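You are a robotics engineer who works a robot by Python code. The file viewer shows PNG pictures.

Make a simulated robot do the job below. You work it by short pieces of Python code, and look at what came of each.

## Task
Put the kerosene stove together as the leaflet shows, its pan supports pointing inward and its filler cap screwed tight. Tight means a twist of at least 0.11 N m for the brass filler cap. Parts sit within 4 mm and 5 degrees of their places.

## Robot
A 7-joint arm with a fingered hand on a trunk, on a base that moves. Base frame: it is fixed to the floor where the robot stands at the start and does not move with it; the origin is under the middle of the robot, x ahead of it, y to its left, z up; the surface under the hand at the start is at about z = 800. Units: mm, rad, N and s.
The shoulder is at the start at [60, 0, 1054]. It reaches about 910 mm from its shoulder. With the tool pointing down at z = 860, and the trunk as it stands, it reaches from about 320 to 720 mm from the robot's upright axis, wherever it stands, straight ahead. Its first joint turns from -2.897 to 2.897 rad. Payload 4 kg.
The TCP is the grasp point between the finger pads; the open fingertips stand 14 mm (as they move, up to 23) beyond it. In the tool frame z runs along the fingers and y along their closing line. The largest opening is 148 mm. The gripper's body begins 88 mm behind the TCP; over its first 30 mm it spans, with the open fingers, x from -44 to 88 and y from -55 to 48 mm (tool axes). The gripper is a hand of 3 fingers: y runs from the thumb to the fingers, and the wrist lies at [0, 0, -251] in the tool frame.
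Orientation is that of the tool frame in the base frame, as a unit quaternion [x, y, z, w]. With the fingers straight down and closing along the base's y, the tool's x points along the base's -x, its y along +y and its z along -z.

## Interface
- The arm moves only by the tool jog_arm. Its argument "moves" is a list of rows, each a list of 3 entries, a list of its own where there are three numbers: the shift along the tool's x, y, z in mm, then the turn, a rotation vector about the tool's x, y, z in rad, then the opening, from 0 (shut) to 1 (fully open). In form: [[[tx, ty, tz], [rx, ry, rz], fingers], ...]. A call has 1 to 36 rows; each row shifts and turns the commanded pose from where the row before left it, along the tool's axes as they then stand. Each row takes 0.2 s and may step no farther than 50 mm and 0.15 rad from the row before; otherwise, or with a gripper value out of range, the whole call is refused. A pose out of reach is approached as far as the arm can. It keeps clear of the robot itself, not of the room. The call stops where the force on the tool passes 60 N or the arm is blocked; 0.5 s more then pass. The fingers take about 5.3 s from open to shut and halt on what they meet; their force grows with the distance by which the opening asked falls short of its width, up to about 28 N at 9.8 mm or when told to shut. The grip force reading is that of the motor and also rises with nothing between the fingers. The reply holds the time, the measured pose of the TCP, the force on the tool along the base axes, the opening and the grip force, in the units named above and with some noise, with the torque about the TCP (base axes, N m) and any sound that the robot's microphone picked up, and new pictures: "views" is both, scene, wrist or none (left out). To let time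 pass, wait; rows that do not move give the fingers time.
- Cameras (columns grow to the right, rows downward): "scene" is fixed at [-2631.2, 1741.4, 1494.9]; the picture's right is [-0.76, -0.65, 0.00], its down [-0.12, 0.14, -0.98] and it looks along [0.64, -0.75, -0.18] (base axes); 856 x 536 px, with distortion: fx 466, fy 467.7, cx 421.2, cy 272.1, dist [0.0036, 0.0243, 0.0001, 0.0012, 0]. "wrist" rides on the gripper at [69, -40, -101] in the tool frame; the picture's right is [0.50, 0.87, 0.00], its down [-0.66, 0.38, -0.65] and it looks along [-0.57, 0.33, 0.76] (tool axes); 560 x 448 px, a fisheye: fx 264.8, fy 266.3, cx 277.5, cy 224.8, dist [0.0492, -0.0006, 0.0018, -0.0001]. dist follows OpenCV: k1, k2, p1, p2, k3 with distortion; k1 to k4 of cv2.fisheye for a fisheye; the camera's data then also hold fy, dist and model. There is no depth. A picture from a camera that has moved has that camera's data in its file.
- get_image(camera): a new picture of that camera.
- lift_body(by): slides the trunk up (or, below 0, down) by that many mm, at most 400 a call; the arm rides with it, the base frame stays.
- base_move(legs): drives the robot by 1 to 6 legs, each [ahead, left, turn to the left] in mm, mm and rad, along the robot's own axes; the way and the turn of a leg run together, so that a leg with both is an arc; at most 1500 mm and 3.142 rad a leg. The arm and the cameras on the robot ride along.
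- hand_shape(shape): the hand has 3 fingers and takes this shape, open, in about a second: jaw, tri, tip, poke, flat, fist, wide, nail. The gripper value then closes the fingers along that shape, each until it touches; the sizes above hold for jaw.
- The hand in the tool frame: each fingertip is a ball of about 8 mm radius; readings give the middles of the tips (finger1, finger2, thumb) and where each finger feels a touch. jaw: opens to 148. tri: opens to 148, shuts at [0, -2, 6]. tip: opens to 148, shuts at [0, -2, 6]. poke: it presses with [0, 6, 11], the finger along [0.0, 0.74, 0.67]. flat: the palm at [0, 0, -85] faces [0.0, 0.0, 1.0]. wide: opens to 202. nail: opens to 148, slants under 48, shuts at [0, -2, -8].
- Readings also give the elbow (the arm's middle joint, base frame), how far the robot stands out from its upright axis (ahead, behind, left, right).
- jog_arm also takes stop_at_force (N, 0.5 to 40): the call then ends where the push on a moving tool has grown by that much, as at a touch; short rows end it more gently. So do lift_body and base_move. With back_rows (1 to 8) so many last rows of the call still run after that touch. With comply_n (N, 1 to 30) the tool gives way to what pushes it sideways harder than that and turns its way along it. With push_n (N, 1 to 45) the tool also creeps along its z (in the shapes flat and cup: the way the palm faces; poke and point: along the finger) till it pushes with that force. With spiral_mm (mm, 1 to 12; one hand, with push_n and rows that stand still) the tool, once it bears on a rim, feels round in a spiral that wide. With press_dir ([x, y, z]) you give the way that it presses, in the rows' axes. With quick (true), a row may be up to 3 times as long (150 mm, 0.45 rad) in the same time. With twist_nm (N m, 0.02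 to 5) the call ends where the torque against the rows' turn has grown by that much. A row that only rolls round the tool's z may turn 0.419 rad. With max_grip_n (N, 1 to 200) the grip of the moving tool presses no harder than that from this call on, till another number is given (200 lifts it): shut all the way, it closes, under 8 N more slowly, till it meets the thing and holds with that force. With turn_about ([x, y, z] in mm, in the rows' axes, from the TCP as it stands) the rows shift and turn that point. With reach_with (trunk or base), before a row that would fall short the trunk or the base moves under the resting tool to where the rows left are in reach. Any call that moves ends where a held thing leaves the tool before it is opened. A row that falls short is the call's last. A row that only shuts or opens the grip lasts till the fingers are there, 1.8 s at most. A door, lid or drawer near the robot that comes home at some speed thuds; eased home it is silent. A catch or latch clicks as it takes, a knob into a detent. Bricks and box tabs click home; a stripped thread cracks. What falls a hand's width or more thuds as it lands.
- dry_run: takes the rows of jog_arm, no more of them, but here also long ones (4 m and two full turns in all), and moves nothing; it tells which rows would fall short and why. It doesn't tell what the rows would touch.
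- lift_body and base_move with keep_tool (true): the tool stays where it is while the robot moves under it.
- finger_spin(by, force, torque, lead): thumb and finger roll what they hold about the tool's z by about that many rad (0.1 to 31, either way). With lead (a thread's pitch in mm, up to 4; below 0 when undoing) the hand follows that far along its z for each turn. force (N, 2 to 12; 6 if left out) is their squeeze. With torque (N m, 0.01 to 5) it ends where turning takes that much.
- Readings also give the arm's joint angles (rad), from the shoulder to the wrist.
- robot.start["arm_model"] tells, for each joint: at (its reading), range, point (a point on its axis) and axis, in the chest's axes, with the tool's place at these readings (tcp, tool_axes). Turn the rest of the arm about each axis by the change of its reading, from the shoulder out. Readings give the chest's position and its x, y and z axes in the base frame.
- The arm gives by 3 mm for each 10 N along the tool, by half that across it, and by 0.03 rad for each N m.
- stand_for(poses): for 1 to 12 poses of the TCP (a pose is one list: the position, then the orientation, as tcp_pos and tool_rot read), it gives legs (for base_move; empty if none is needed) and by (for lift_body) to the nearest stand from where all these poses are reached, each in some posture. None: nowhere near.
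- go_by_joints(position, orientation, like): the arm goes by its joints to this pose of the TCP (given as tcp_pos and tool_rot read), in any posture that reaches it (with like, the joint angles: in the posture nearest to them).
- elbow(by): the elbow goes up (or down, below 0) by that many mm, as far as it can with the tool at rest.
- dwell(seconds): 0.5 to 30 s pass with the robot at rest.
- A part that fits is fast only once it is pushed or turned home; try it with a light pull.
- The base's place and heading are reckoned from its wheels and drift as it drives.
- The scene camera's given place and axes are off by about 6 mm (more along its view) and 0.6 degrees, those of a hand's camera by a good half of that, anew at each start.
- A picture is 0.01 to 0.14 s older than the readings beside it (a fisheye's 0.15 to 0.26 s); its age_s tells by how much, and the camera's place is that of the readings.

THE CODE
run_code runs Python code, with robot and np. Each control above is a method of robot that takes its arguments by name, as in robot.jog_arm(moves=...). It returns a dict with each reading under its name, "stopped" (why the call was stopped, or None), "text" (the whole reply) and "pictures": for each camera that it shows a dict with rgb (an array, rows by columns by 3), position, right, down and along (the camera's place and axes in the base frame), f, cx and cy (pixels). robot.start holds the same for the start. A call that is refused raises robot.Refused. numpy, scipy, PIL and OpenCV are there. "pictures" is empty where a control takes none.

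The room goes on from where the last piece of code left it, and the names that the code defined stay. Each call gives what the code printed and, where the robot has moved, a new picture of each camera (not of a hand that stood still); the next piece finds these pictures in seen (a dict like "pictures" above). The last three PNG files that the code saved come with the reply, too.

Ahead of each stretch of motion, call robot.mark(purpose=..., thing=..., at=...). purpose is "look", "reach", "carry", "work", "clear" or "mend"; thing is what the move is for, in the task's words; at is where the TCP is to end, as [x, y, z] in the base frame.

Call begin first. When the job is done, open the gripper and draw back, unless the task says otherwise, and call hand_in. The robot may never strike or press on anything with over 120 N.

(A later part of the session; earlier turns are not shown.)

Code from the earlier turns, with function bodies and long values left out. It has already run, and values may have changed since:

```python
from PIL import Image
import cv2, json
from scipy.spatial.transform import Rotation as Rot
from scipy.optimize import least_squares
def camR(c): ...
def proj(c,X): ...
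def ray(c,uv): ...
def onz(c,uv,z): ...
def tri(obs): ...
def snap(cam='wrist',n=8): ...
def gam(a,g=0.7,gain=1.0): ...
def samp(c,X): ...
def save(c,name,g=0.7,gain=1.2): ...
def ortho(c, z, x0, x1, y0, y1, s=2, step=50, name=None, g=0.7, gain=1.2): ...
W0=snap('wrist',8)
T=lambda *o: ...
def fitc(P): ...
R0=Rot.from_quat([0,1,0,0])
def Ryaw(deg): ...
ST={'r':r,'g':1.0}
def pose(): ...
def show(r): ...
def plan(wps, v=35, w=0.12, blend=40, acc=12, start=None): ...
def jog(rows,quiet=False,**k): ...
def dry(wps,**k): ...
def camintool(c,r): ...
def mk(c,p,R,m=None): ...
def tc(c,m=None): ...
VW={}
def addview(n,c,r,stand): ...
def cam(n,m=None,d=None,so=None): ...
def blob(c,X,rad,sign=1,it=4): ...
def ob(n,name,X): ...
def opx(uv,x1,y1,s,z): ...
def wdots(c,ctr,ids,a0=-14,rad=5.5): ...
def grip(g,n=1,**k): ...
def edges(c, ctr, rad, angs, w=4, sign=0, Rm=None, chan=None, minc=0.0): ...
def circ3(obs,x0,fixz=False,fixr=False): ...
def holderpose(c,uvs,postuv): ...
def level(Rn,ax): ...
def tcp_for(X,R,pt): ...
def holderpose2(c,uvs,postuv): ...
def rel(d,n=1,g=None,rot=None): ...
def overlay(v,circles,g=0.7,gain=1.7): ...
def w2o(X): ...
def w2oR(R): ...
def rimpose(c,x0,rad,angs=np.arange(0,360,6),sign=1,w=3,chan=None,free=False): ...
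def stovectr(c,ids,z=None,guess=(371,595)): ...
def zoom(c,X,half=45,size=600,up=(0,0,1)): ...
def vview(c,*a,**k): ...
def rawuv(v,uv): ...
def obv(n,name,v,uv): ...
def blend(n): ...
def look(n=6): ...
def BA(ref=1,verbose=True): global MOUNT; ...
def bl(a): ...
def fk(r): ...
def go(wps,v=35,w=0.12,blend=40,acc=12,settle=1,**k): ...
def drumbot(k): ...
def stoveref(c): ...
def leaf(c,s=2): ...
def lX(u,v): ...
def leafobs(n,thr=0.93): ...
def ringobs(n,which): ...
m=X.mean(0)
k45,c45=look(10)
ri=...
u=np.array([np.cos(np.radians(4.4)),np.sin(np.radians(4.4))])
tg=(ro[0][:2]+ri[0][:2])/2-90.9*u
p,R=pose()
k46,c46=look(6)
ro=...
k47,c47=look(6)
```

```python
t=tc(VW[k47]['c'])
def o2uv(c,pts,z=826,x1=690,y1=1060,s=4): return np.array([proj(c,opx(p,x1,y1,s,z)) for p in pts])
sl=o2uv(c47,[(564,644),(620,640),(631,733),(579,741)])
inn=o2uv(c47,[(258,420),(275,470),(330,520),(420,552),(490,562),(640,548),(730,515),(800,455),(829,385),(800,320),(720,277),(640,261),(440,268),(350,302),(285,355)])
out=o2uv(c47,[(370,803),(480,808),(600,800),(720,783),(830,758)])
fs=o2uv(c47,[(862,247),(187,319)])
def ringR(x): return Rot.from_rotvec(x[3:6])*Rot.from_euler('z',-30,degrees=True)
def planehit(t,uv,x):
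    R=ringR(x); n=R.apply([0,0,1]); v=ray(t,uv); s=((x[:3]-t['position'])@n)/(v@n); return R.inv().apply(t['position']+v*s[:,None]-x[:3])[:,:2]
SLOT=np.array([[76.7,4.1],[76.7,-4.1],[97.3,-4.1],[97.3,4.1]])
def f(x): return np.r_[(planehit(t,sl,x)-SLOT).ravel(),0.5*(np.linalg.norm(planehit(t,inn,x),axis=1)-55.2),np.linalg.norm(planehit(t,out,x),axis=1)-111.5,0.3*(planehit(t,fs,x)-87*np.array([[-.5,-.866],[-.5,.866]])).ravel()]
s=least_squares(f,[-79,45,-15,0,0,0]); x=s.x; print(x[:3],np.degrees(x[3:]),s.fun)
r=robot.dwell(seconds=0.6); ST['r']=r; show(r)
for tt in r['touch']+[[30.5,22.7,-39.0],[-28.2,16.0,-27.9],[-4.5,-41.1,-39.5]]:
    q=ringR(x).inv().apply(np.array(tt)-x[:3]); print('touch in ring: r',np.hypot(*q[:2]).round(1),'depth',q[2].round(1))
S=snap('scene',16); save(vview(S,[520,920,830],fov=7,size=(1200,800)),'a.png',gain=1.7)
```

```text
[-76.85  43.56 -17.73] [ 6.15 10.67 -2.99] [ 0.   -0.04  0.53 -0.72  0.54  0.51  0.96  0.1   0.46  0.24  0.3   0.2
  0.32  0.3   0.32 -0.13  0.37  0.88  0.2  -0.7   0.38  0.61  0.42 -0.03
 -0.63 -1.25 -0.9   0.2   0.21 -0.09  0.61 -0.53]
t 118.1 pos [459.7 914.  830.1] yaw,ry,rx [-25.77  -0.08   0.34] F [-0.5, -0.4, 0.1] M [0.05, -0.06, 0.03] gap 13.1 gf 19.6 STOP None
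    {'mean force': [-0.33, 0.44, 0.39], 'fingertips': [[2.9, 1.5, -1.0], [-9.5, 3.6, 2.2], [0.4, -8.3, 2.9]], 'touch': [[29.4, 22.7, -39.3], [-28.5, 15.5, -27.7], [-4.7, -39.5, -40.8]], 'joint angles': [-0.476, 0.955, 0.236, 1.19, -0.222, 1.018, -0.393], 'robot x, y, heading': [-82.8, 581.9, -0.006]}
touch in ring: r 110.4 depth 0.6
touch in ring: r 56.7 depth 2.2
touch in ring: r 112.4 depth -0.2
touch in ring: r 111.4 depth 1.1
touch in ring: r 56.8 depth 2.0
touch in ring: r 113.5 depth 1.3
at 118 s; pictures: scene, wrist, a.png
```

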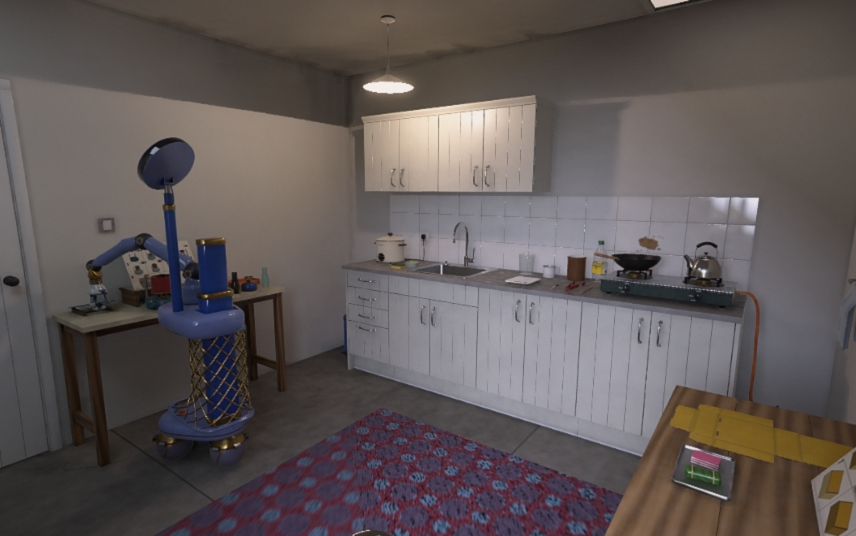

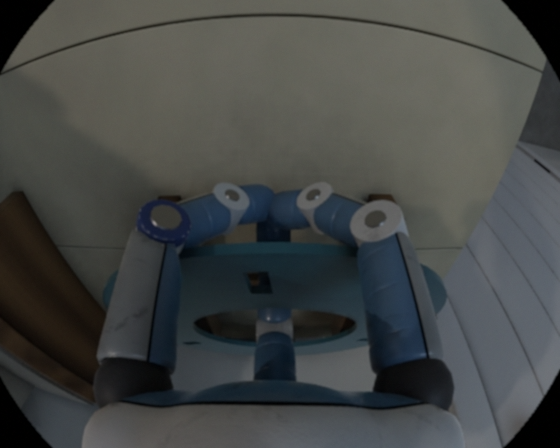

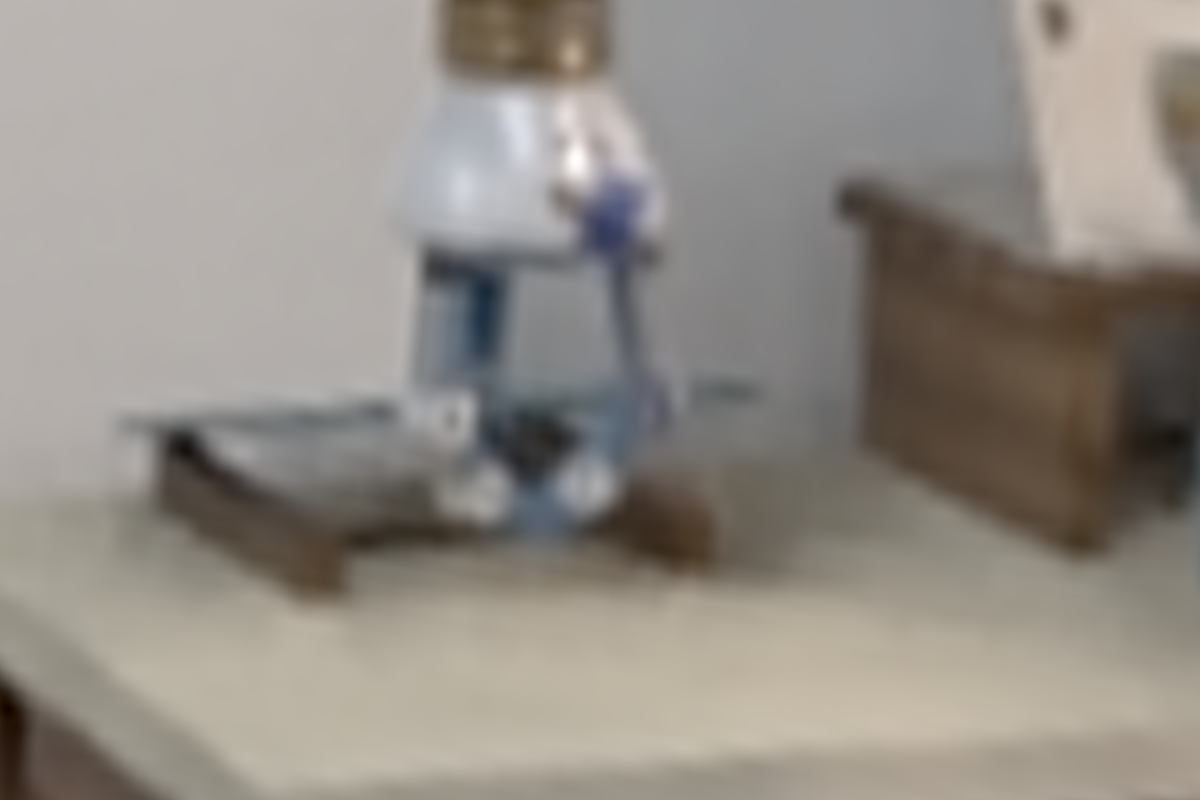

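```python
robot.mark(purpose='mend',thing='top ring',at=[461,915,831])
r=jog([[[0,0,0],[0,0,0],float(g)] for g in np.linspace(0.1,0.36,10)])
k,c=look(4); a1=VW[k]['c']['rgb']
r=jog([[[0,0,0],[0,0,0],float(g)] for g in np.linspace(0.385,0.58,8)]+[[[0,0,0],[0,0,0],0.58]])
k48,c48=look(6); save(cv2.resize(a1,None,fx=2,fy=2,interpolation=cv2.INTER_CUBIC),'b.png',gain=1.6)
ortho(c48,826.5,420,690,790,1060,s=4,step=20,gain=1.9,name='a.png');
```

```text
t 121.6 pos [459.6 913.9 830. ] yaw,ry,rx [-25.77   0.06   0.25] F [-0.8, -0.7, -2.2] M [-0.02, -0.01, 0.01] gap 52.8 gf 0.1 STOP None
    {'mean force': [-0.21, -0.04, -1.22], 'fingertips': [[21.1, 10.8, 3.1], [-32.8, 19.3, 4.8], [0.6, -30.3, 5.0]], 'touch': [[24.7, 16.6, -10.5], [-32.6, 20.2, -5.9], [-5.1, -32.7, -10.8]], 'joint angles': [-0.476, 0.955, 0.236, 1.189, -0.22, 1.019, -0.393], "joints allow a turn about the tool's z of": [3.84, -2.967], 'robot x, y, heading': [-82.8, 581.9, -0.006]}
W48
t 124.2 pos [459.7 913.9 830.5] yaw,ry,rx [-25.77   0.09   0.14] F [0.4, 0.9, -0.3] M [0.0, 0.01, 0.0] gap 84.8 gf 0.0 STOP None
    {'mean force': [-0.04, -0.18, -0.31], 'fingertips': [[44.4, 24.7, 5.6], [-44.1, 24.9, 5.8], [0.0, -49.6, 6.2]], 'joint angles': [-0.476, 0.955, 0.236, 1.189, -0.22, 1.021, -0.393], "joints allow a turn about the tool's z of": [3.84, -2.967], 'robot x, y, heading': [-82.8, 581.9, -0.006]}
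W49
at 124 s; pictures: scene, wrist, b.png, a.png
```

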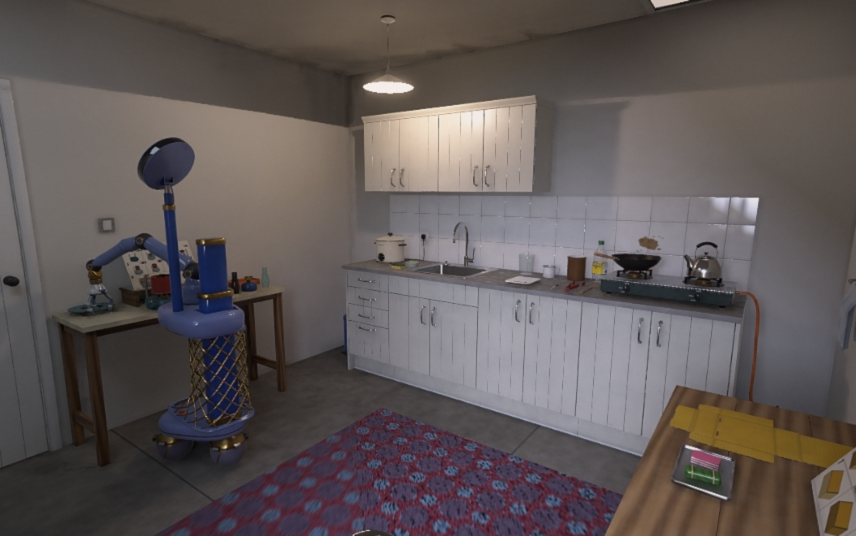

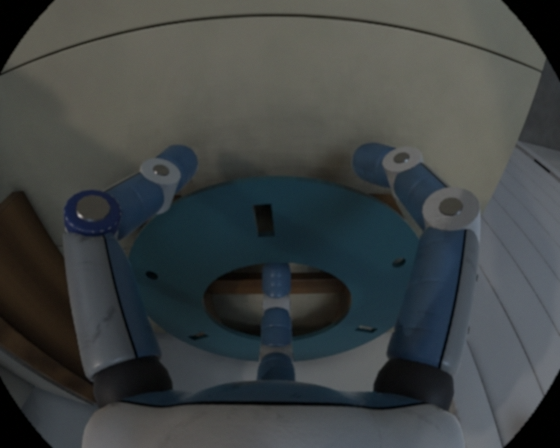

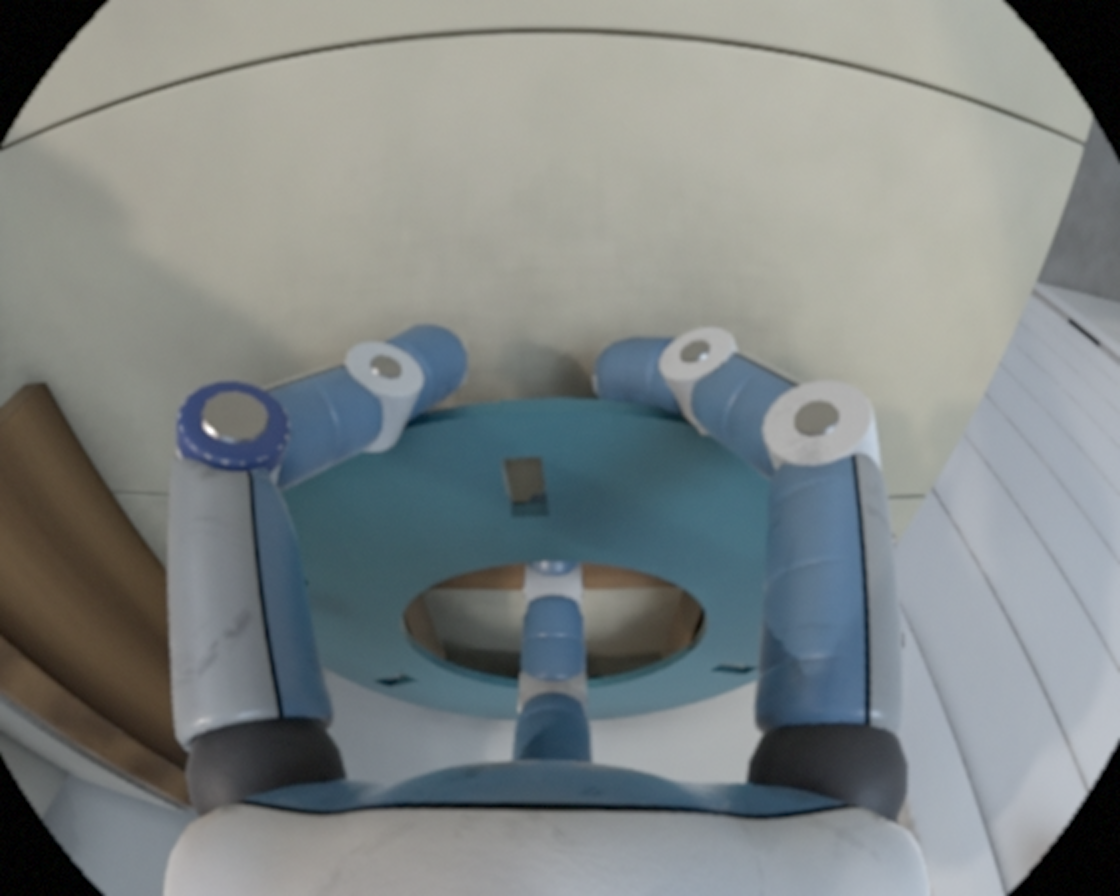

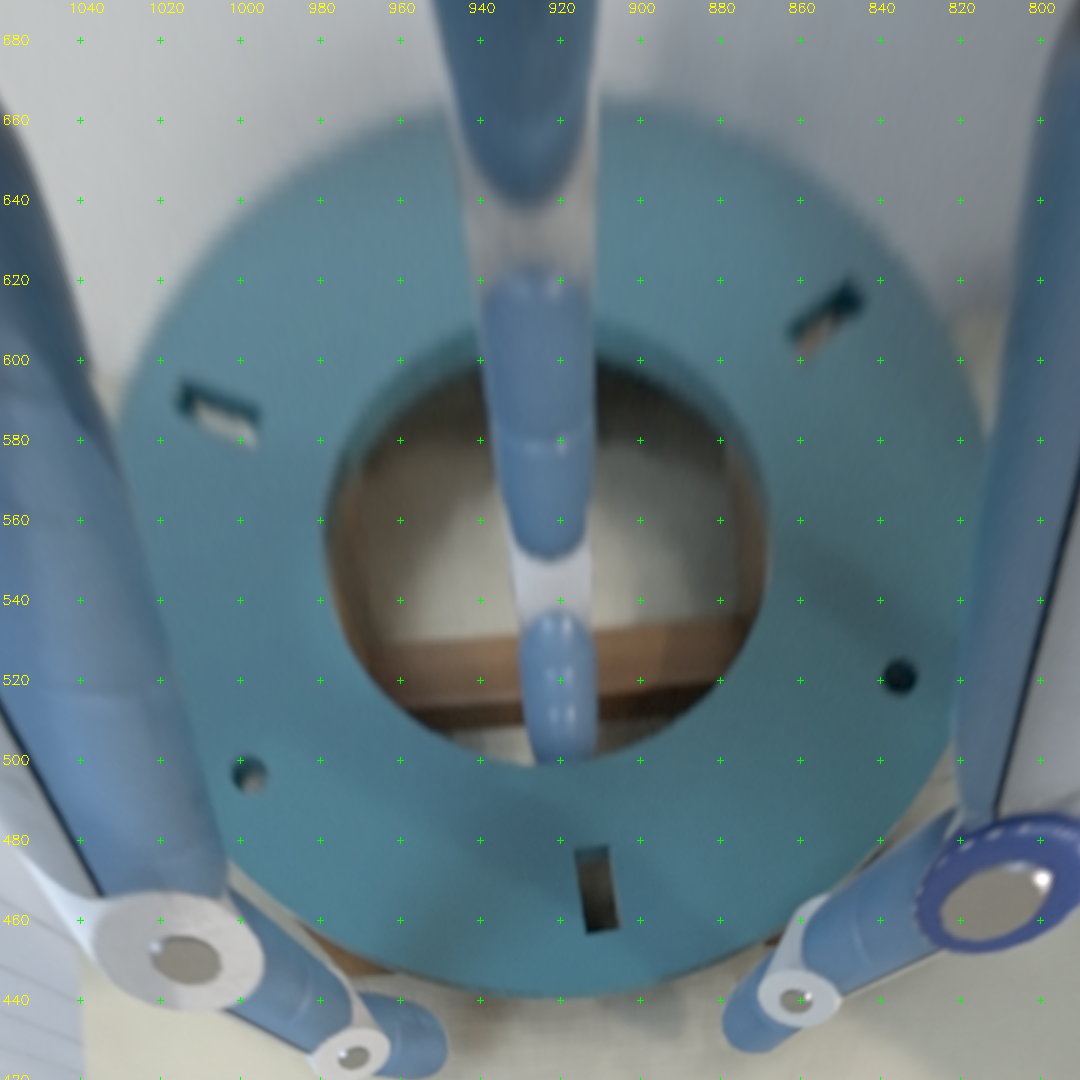

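```python
SLOT=np.array([[76.7,4.1],[76.7,-4.1],[97.7,-4.1],[97.7,4.1]]); HOLE=94*np.array([[.5,.866],[.5,-.866]]); FS=87.2*np.array([[-.5,.866],[-.5,-.866]])
def ringfit(k,sl,ho,fs,inn,x0=[-79,45,5,0,0,0]):
    t=tc(VW[k]['c'])
    def f(x): return np.r_[(planehit(t,sl,x)-SLOT).ravel(),1.5*(planehit(t,ho,x)-HOLE).ravel(),(0.6*np.array([0.6,1])*(planehit(t,fs,x)-FS)).ravel(),0.7*(np.linalg.norm(planehit(t,inn,x),axis=1)-55.6)]
    s=least_squares(f,x0); x=s.x; print(x[:3],np.degrees(x[3:]),s.fun)
    print('top z at inner, outer contacts',[round(float((x[:3]+ringR(x).apply(q))[2]),2) for q in([55.6,0,0],[107,34,0],[107,-34,0])],'d',np.hypot(*x[:2])); return x
x48=ringfit(k48,o2uv(c48,[(575,851),(608,846),(619,930),(586,934)],826.5),o2uv(c48,[(250,774),(900,677)],826.5),o2uv(c48,[(219,412),(826,317)],826.5),o2uv(c48,[(325,545),(771,535),(510,764),(620,754),(400,712),(720,683)],826.5))
x46=ringfit(k46,o2uv(c46,[(556,859),(589,856),(595,938),(562,940)],827.1),o2uv(c46,[(242,762),(884,713)],827.1),o2uv(c46,[(237,404),(837,356)],827.1),o2uv(c46,[(331,552),(769,552),(520,772),(620,761),(400,712),(720,690)],827.1))
print([r_ for r_ in np.degrees((c48['R']*R0.inv()).as_euler('zyx'))])
```

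```text
[-80.09  46.87   2.53] [ 0.22 -0.56 -3.92] [ 0.42 -0.08  0.4  -0.15  0.32  0.08  0.12  0.13 -0.76 -0.14 -0.67  0.07
  0.33  0.23  0.22  0.02 -0.42 -0.22  0.39  0.33  0.26  0.12]
top z at inner, outer contacts [2.88, 3.49, 2.92] d 92.79369903242049
[-79.67  45.51   5.44] [ 0.08 -0.45 -0.08] [ 0.47  0.04  0.34 -0.15  0.09 -0.11 -0.04  0.06 -0.27  0.14 -0.33  0.17
  0.31  0.09  0.13 -0.24 -0.36 -0.12  0.17 -0.04 -0.29 -0.15]
top z at inner, outer contacts [5.78, 6.27, 5.92] d 91.7532702357122
[np.float64(-25.786587891907658), np.float64(0.08634020641899179), np.float64(0.17151123516736058)]
at 124 s; pictures: none, as the robot has not moved
```

```python
r=jog(rel([1.7,0.4,2.5],1,g=0.58)+[[[0,0,0],[0,0,0],0.58]]+[[[0,0,0],[0,0,0],0.46]]*2,max_grip_n=4)
k49,c49=look(6)
def tortho(k,z,name=None,x=None):
    # ring-plane view in the tool frame
    t=tc(VW[k]['c']); x=np.array([-78.8,45.5,z,0,0,0]) if x is None else x; g=(np.arange(1080)-540)/4; b,a=np.meshgrid(-g,g)
    img=gam(samp(t,x[:3]+ringR(x).apply(np.stack([a,b,0*a],-1).reshape(-1,3)).reshape(1080,1080,3)),0.7,2.0).copy()
    P=lambda q:(int(round(540-4*q[1])),int(round(540+4*q[0])))
    for j in range(3):
        Q=Rot.from_euler('z',120*j,degrees=True)
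        for q in SLOT: cv2.drawMarker(img,P(Q.apply([*q,0])),(255,255,0),0,5,1)
        for th in np.linspace(0,6.28,13): cv2.circle(img,P(Q.apply([-94+4.5*np.cos(th),4.5*np.sin(th),0])),1,(255,255,0),-1)
    for th in np.linspace(0,6.283,73):
        for rr in(55.6,111.8): cv2.circle(img,P([rr*np.cos(th),rr*np.sin(th)]),1,(255,255,0),-1)
    if name: Image.fromarray(img).save(name)
    return lambda pts: np.array([proj(t,x[:3]+ringR(x).apply([(v-540)/4,(540-u)/4,0])) for u,v in pts])
uvf=tortho(k49,5,'a.png',np.array([-78.8,45.5,5.0,0,0,np.radians(-3.9)]))
```

```text
t 126.1 pos [463.2 914.9 831.9] yaw,ry,rx [-25.77   0.09   0.14] F [-0.3, -0.5, 0.2] M [-0.02, 0.02, -0.02] gap 68.3 gf 0.1 STOP None
    {'mean force': [-0.11, -0.15, -0.11], 'fingertips': [[36.2, 21.3, 6.0], [-36.8, 20.9, 6.0], [-0.2, -42.2, 6.6]], 'touch': [[29.5, 21.8, 5.7], [-30.9, 17.7, 5.8], [-4.6, -37.3, 5.6]], 'joint angles': [-0.476, 0.956, 0.236, 1.176, -0.22, 1.03, -0.396], "joints allow a turn about the tool's z of": [3.84, -2.967], 'robot x, y, heading': [-82.8, 581.9, -0.006]}
W50
at 126 s; pictures: scene, wrist, a.png
```

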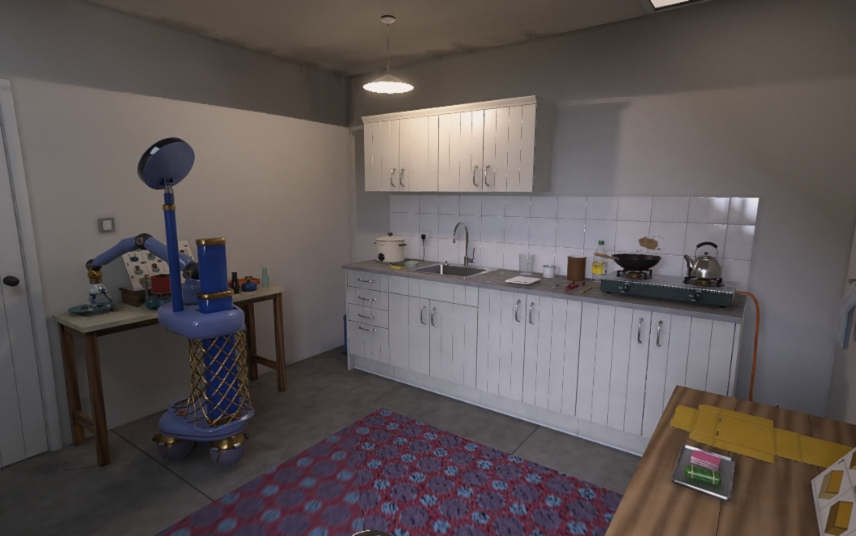

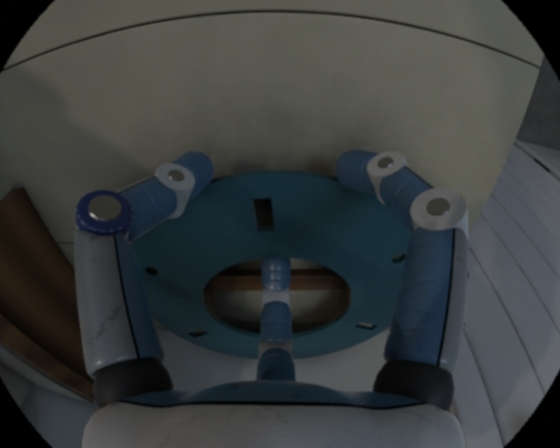

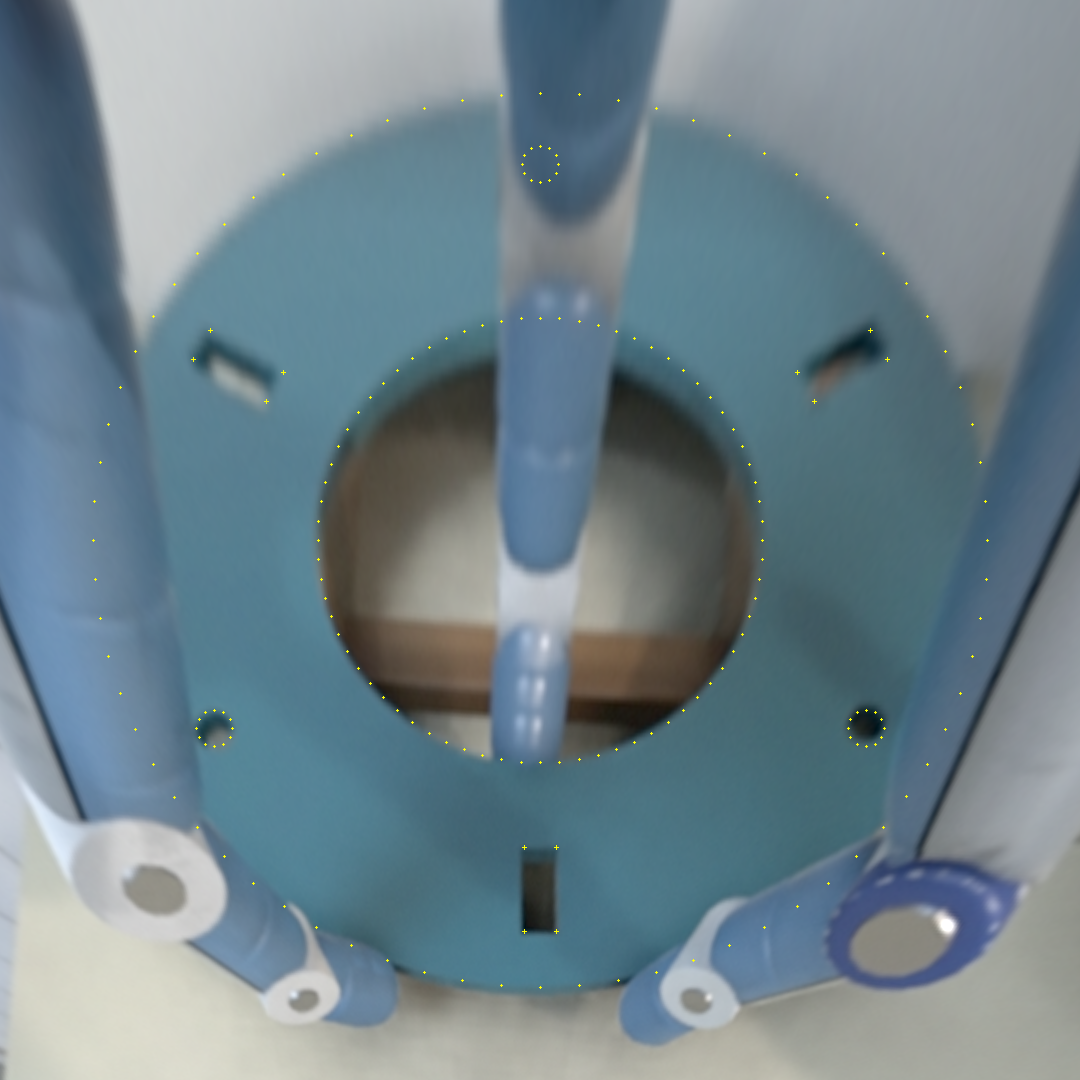

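```python
r=jog([[[0,0,0],[0,0,0],0.43]]+[[[0,0,0],[0,0,0],0.395]]*3,max_grip_n=16)
k50,c50=look(6); uvf=tortho(k50,5,'a.png',np.array([-78.8,45.5,5.0,0,0,np.radians(-3.9)]))
```

```text
t 127.5 pos [463.2 915.2 831.6] yaw,ry,rx [-25.77  -0.08   0.34] F [-0.8, 0.5, 0.1] M [0.02, -0.05, 0.04] gap 62.3 gf 11.1 STOP None
    {'mean force': [-0.28, -0.09, 0.15], 'fingertips': [[32.0, 16.6, 5.1], [-37.9, 21.4, 5.9], [0.1, -37.0, 4.9]], 'touch': [[26.5, 18.5, 5.5], [-33.8, 18.8, 5.9], [-3.4, -33.2, 5.5]], 'joint angles': [-0.476, 0.956, 0.236, 1.178, -0.22, 1.028, -0.396], "joints allow a turn about the tool's z of": [3.84, -2.967], 'robot x, y, heading': [-82.8, 581.9, -0.006]}
W51
at 128 s; pictures: scene, wrist, a.png
```

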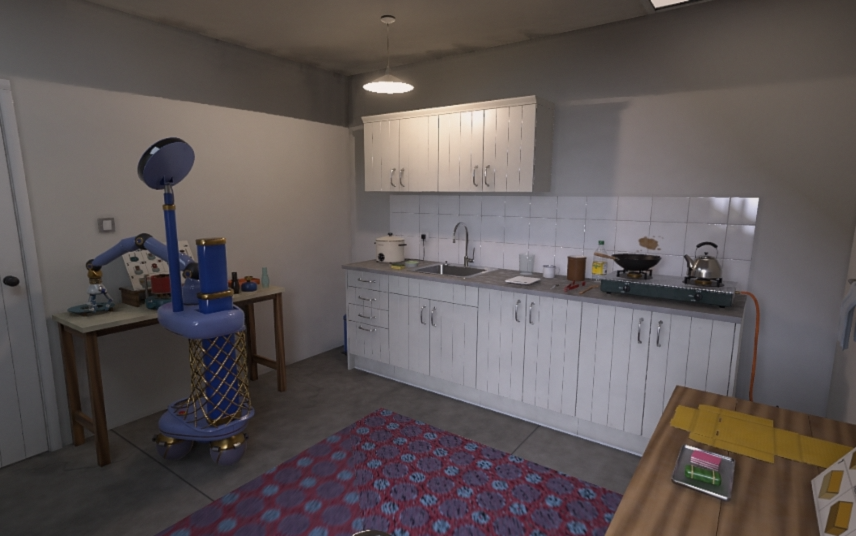

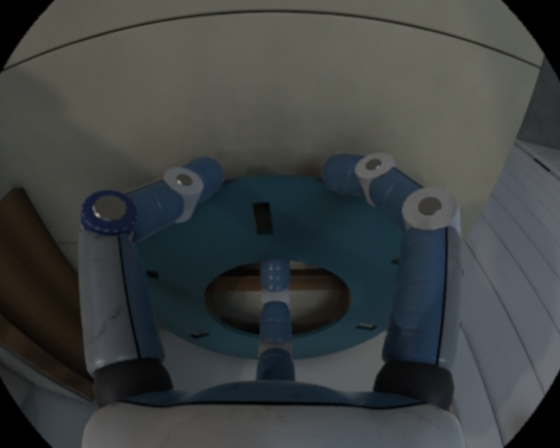

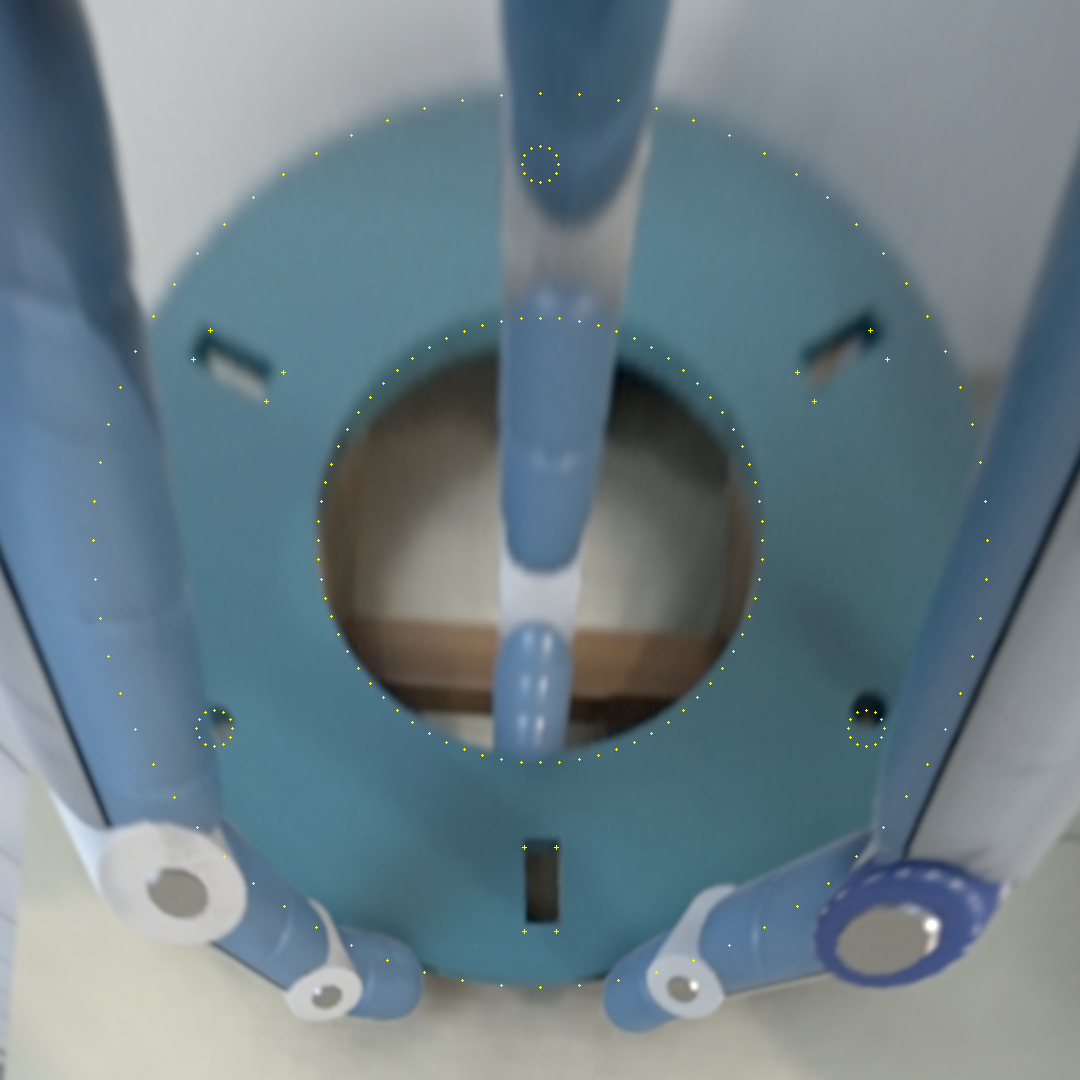

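```python
robot.mark(purpose='carry',thing='top ring',at=[320,671,1006])
r=jog([[[0,0,0],[0,0,0],0.372]]*2,max_grip_n=19)
if r['finger_gap']>58:
    r=jog(rel([0,0,14],4)+rel([0,0,0],2))
k51,c51=look(6); uvf=tortho(k51,5,'a.png',np.array([-80.8,46.7,5.0,0,0,np.radians(-4.5)]))
```

```text
t 128.4 pos [463.2 915.1 831.6] yaw,ry,rx [-25.77  -0.19   0.31] F [-1.2, -0.8, 0.4] M [0.02, -0.07, 0.07] gap 60.7 gf 16.6 STOP None
    {'mean force': [-0.62, 0.21, 0.42], 'fingertips': [[29.5, 16.0, 5.4], [-39.1, 21.1, 5.7], [0.0, -34.0, 4.6]], 'touch': [[24.8, 16.6, 5.1], [-34.4, 18.4, 6.2], [-4.0, -31.0, 5.2]], 'joint angles': [-0.476, 0.956, 0.236, 1.178, -0.222, 1.026, -0.394], "joints allow a turn about the tool's z of": [3.84, -2.967], 'robot x, y, heading': [-82.8, 581.9, -0.006]}
t 129.9 pos [463.5 915.9 846.6] yaw,ry,rx [-25.77   0.31   0.19] F [0.1, 0.6, -4.1] M [-0.01, 0.32, 0.01] gap 61.6 gf 18.1 STOP None
    {'mean force': [0.07, -0.07, -2.59], 'fingertips': [[28.1, 18.1, 4.6], [-40.3, 20.5, 5.1], [0.0, -33.9, 3.5]], 'touch': [[22.9, 19.3, 4.7], [-36.3, 19.8, 5.8], [-4.5, -30.2, 4.9]], 'joint angles': [-0.475, 0.939, 0.241, 1.164, -0.215, 1.065, -0.401], "joints allow a turn about the tool's z of": [3.84, -2.967], 'robot x, y, heading': [-82.8, 581.9, -0.006]}
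W52
at 130 s; pictures: scene, wrist, a.png
```

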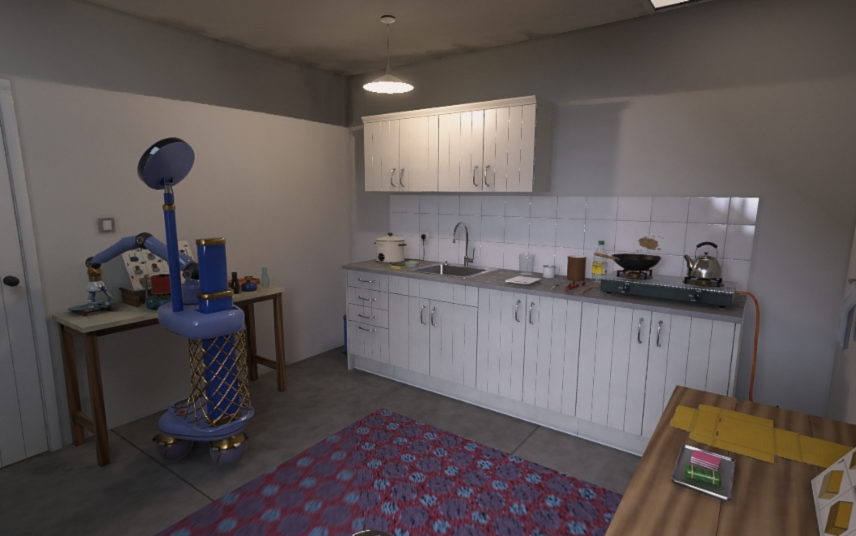

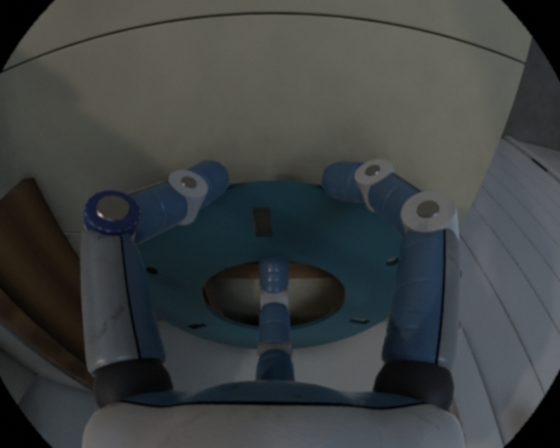

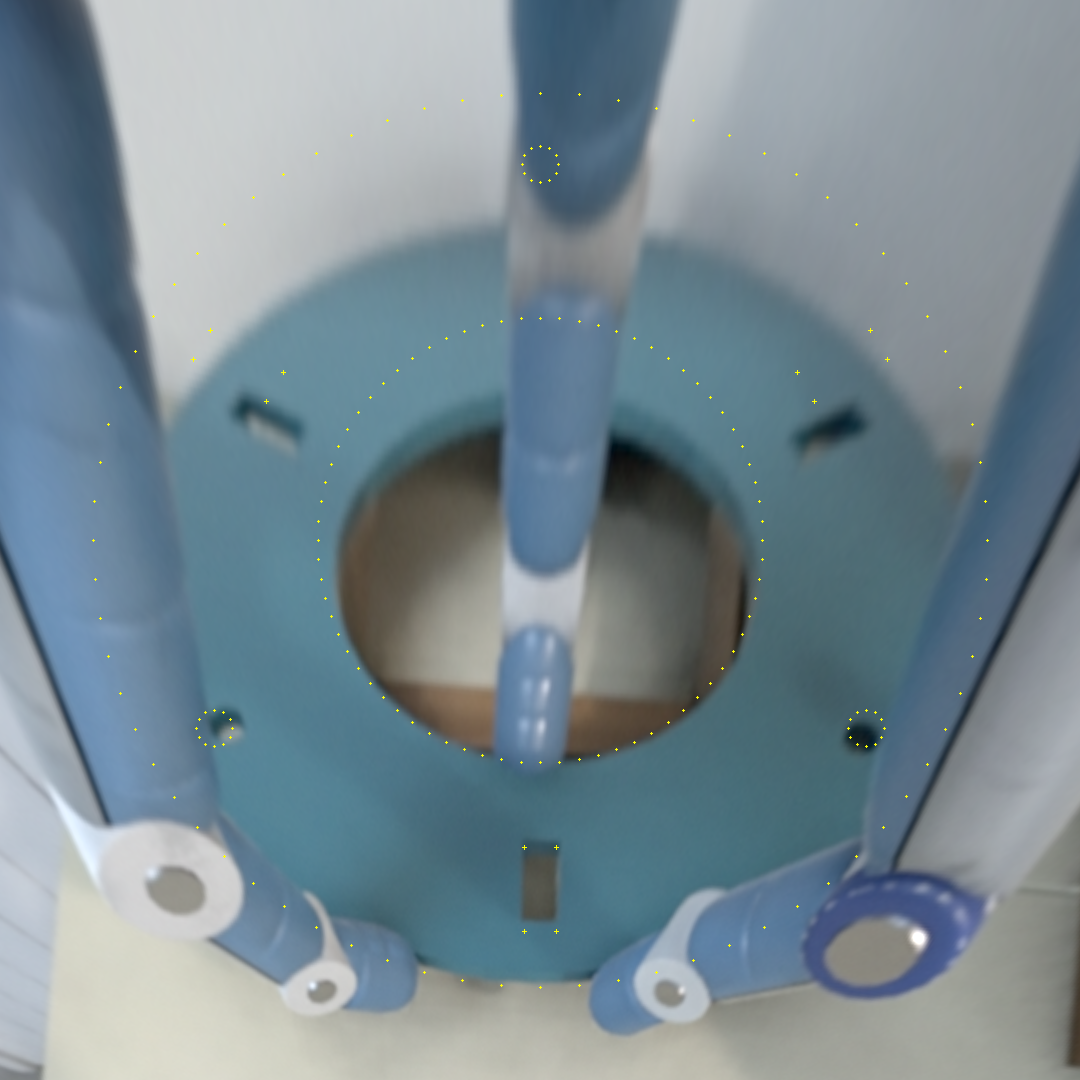

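```python
x51=ringfit(k51,uvf([(524,843),(559,843),(557,919),(522,919)]),uvf([(226,725),(863,737)]),uvf([(267,424),(830,433)]),uvf([(338,575),(750,590),(590,757),(480,753),(400,695),(690,705)]))
r=robot.dwell(seconds=1.5); ST['r']=r; show(r)
k52,c52=look(6); uvf=tortho(k52,5,'a.png',x51)
print([ (c52['p']+c52['R'].apply(x51[:3]+ringR(x51).apply(q))).round(1) for q in([-80,70,0],[-80,-70,0],[0,0,0])])
```

```text
[-83.89  45.98  10.67] [ 2.21  3.09 -3.08] [ 0.97  0.25  0.78 -0.34 -0.06 -0.08  0.14  0.39 -0.12  0.1  -0.17 -0.31
  0.52  0.35  0.54 -0.25 -0.58 -1.21 -0.27  0.08 -1.99 -1.07]
top z at inner, outer contacts [6.99, 3.75, 3.44] d 95.66476197617831
t 131.4 pos [463.5 915.8 846.4] yaw,ry,rx [-25.65   0.31   0.19] F [-0.4, 1.4, -3.2] M [-0.01, 0.23, -0.03] gap 60.6 gf 16.7 STOP None
    {'mean force': [-0.03, -0.03, -2.94], 'fingertips': [[29.0, 18.0, 5.3], [-38.8, 23.0, 5.9], [-0.1, -33.8, 5.1]], 'touch': [[23.5, 19.4, 5.2], [-35.5, 20.9, 6.3], [-4.3, -30.2, 5.2]], 'joint angles': [-0.475, 0.939, 0.239, 1.164, -0.216, 1.063, -0.4], 'robot x, y, heading': [-82.8, 581.9, -0.006]}
W53
[array([ 629.8, 1001.7,  829.9]), array([647.8, 862.9, 830. ]), array([559.7, 922. , 835.7])]
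at 131 s; pictures: scene, wrist, a.png
```

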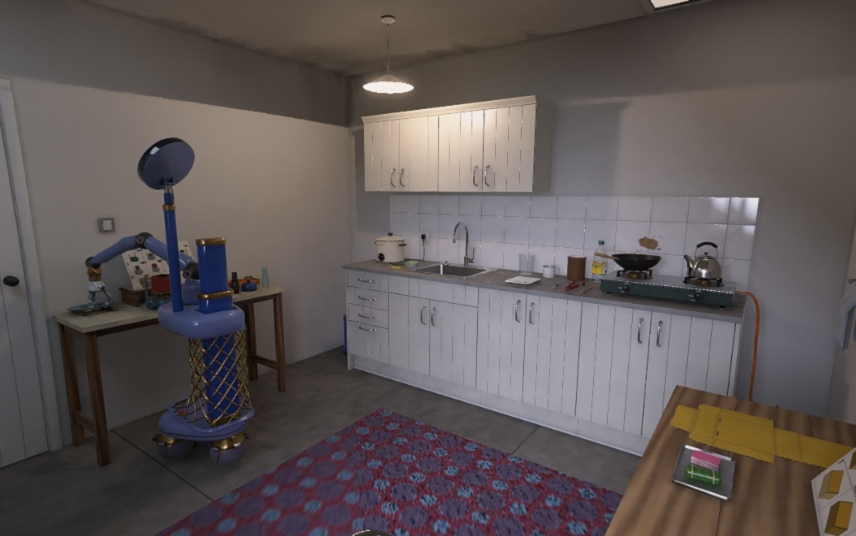

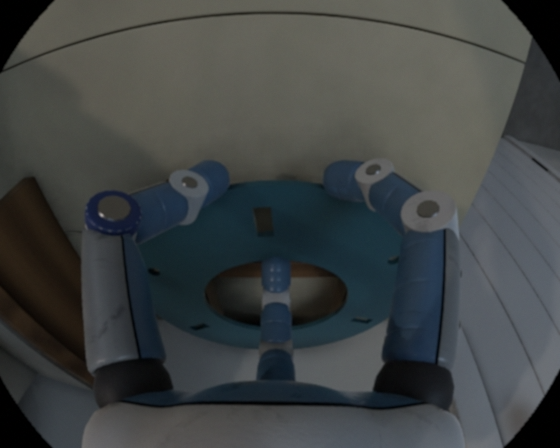

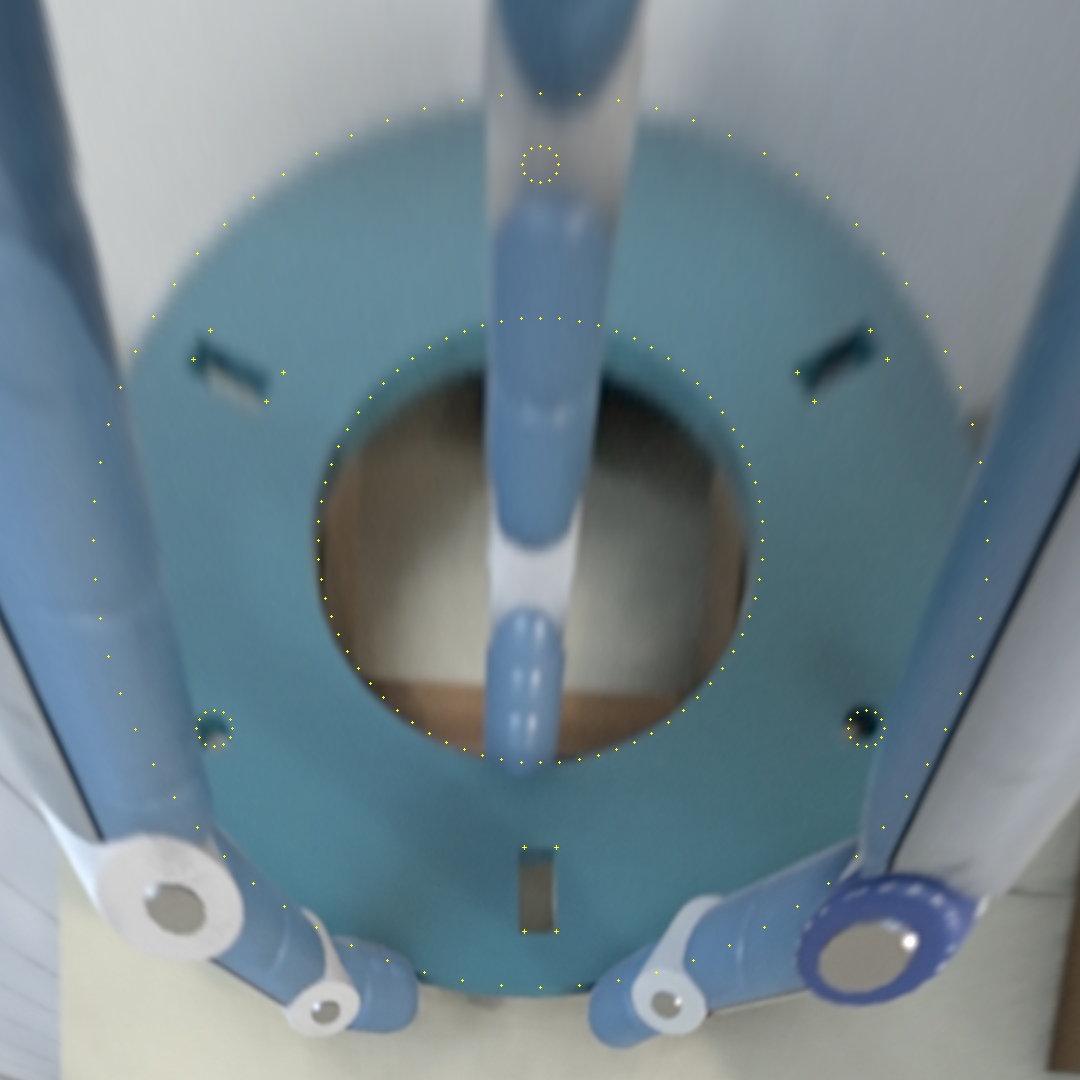

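```python
def faredge(k,x):
    t=tc(VW[k]['c']); E=edges(t,x[:3],111.8,np.r_[135:162:3,192:225:3],sign=1,w=14,Rm=ringR(x),chan=[1,0,0]); return np.linalg.norm(planehit(t,E,x),axis=1).mean().round(2)
print(faredge(k51,x51),faredge(k52,x51),faredge(k48,x48),faredge(k46,x46))
```

```text
109.47 110.13 109.57 110.44
at 131 s; pictures: none, as the robot has not moved
```

```python
def ringaxis(x): return ringR(x).apply([0,0,1])
p,R=pose()
r=go([(p+[0,0,30],level(Ryaw(-25.7),ringaxis(x51)),None)],v=8,acc=3,w=0.02)
k53,c53=look(6); uvf=tortho(k53,5,'a.png',x51); print(faredge(k53,x51))
```

```text
t 133.4 pos [464.2 915.  876.4] yaw,ry,rx [-25.53  -4.43   0.88] F [0.8, 0.0, 0.2] M [-0.06, 0.0, -0.04] gap 53.6 gf 0.1 STOP stopped in row 7: the held thing left the tool; the commanded pose is now the measured one
    {'fingertips': [[29.0, 16.6, 5.9], [-29.3, 16.3, 5.6], [-0.1, -35.1, 6.1]], 'joint angles': [-0.489, 0.838, 0.225, 1.262, -0.239, 0.995, -0.367], "joints allow a turn about the tool's z of": [4.014, -2.967], 'robot x, y, heading': [-82.8, 581.9, -0.006], 'stopped in row 7': 'the held thing left the tool; the commanded pose is now the measured one'}
W54
112.61
at 133 s; pictures: scene, wrist, a.png
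```

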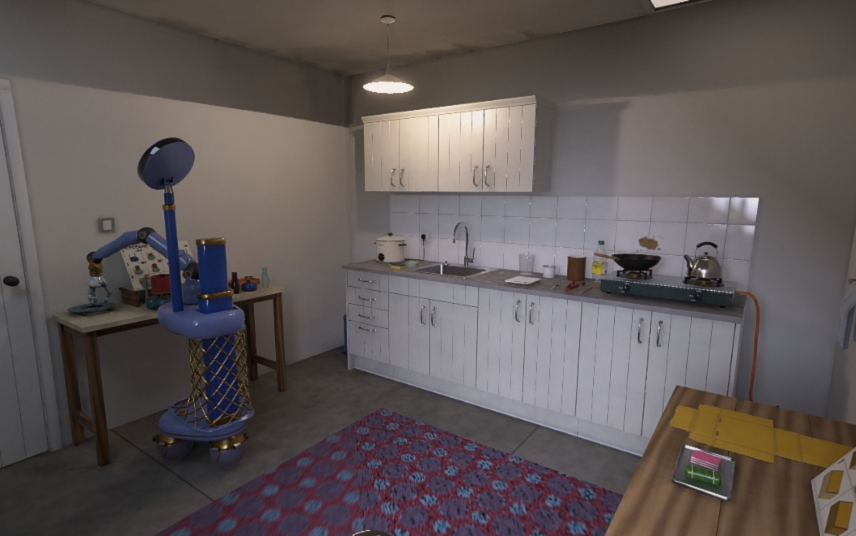

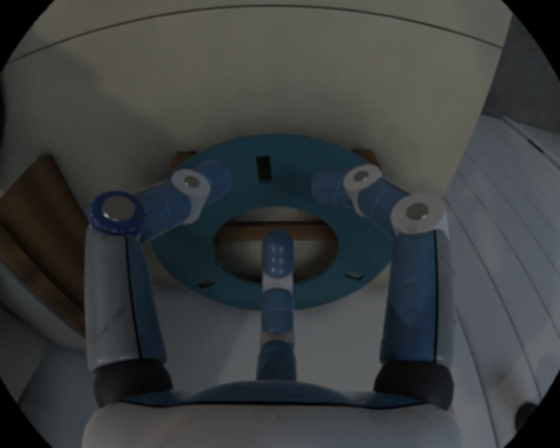

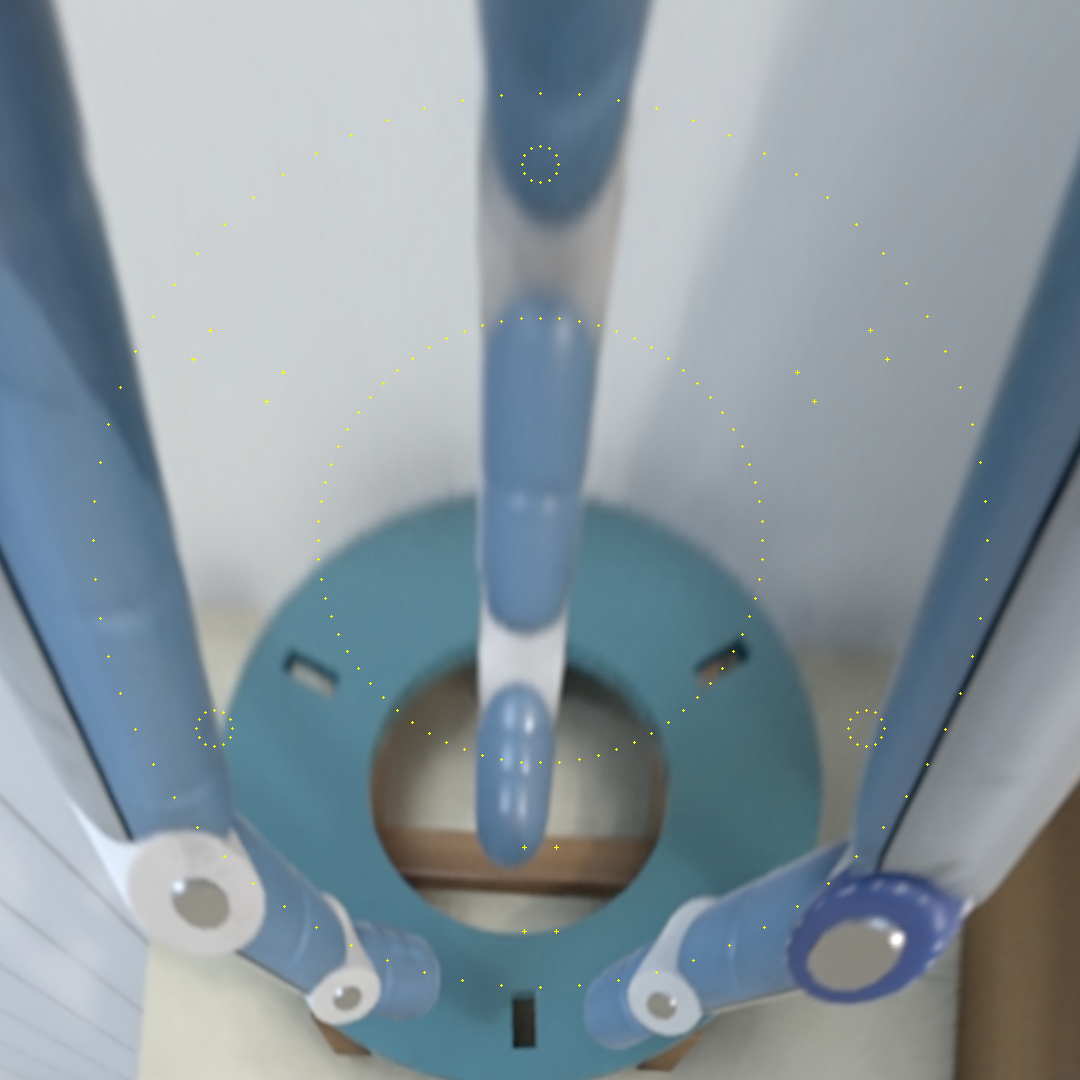

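```python
print(r['text'][-300:])
def onx(t,uv,x):
    v=ray(t,np.array(uv,float)); return t['position']+v*(x-t['position'][0])/v[0]
t=tc(W0)
for nm,rt,kn,dj in(('open',82,(93,208),(107,147)),('0.6',53,(89,208),(157,169)),('0.46',42,(104,208),(175,176)),('ring',34,(114,208),(189,183)),('post',12.4,(158,216),(232,198)),('hook1',10.3,(145,212),(226,203)),('hook2',8.3,(163,216),(230,194))):
    K=onx(t,kn,12);Dj=onx(t,dj,9.5); print(nm,'tip',rt,'knuckle',-K[1].round(1),K[2].round(1),'distal',-Dj[1].round(1),Dj[2].round(1),'slant dist',np.degrees(np.arctan2(-Dj[1]-rt,5.8-Dj[2])).round(0),'mid',np.degrees(np.arctan2(Dj[1]-K[1],Dj[2]-K[2])).round(0))
ortho(c53,827.5,420,690,790,1060,s=4,step=20,gain=1.9,name='a.png')
tl=[gam(zoom(tc(VW[n]['c']),[0,-30,-5],35,500)['rgb'],0.6,2) for n in(k49,k50,k51,k52)];t2=[gam(zoom(tc(VW[n]['c']),[-35,20,0],25,500)['rgb'],0.6,2) for n in(k49,k50,k51,k52)]
Image.fromarray(np.vstack([np.hstack(tl),np.hstack(t2)])).save('b.png')
```

```text
robot x, y, heading: [-82.8, 581.9, -0.006]
stands out: [614.0, 314.0, 400.0, 286.0]
chest position: [-82.1, 580.7, 1054.7]
chest axes: [[1.0, -0.0024, -0.0002], [0.0024, 1.0, -0.0002], [0.0002, 0.0002, 1.0]]
stopped in row 7: the held thing left the tool; the commanded pose is now the measured one
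open tip 82 knuckle 65.2 -48.3 distal 78.3 -15.8 slant dist -10.0 mid -22.0
0.6 tip 53 knuckle 66.2 -48.9 distal 56.2 -16.0 slant dist 8.0 mid 17.0
0.46 tip 42 knuckle 62.5 -46.7 distal 48.8 -15.5 slant dist 18.0 mid 24.0
ring tip 34 knuckle 59.9 -45.1 distal 42.7 -16.0 slant dist 22.0 mid 31.0
post tip 12.4 knuckle 46.9 -41.1 distal 24.7 -13.8 slant dist 32.0 mid 39.0
hook1 tip 10.3 knuckle 51.1 -41.6 distal 26.6 -18.3 slant dist 34.0 mid 46.0
hook2 tip 8.3 knuckle 45.6 -40.3 distal 25.9 -11.8 slant dist 45.0 mid 35.0
at 133 s; pictures: a.png, b.png
```

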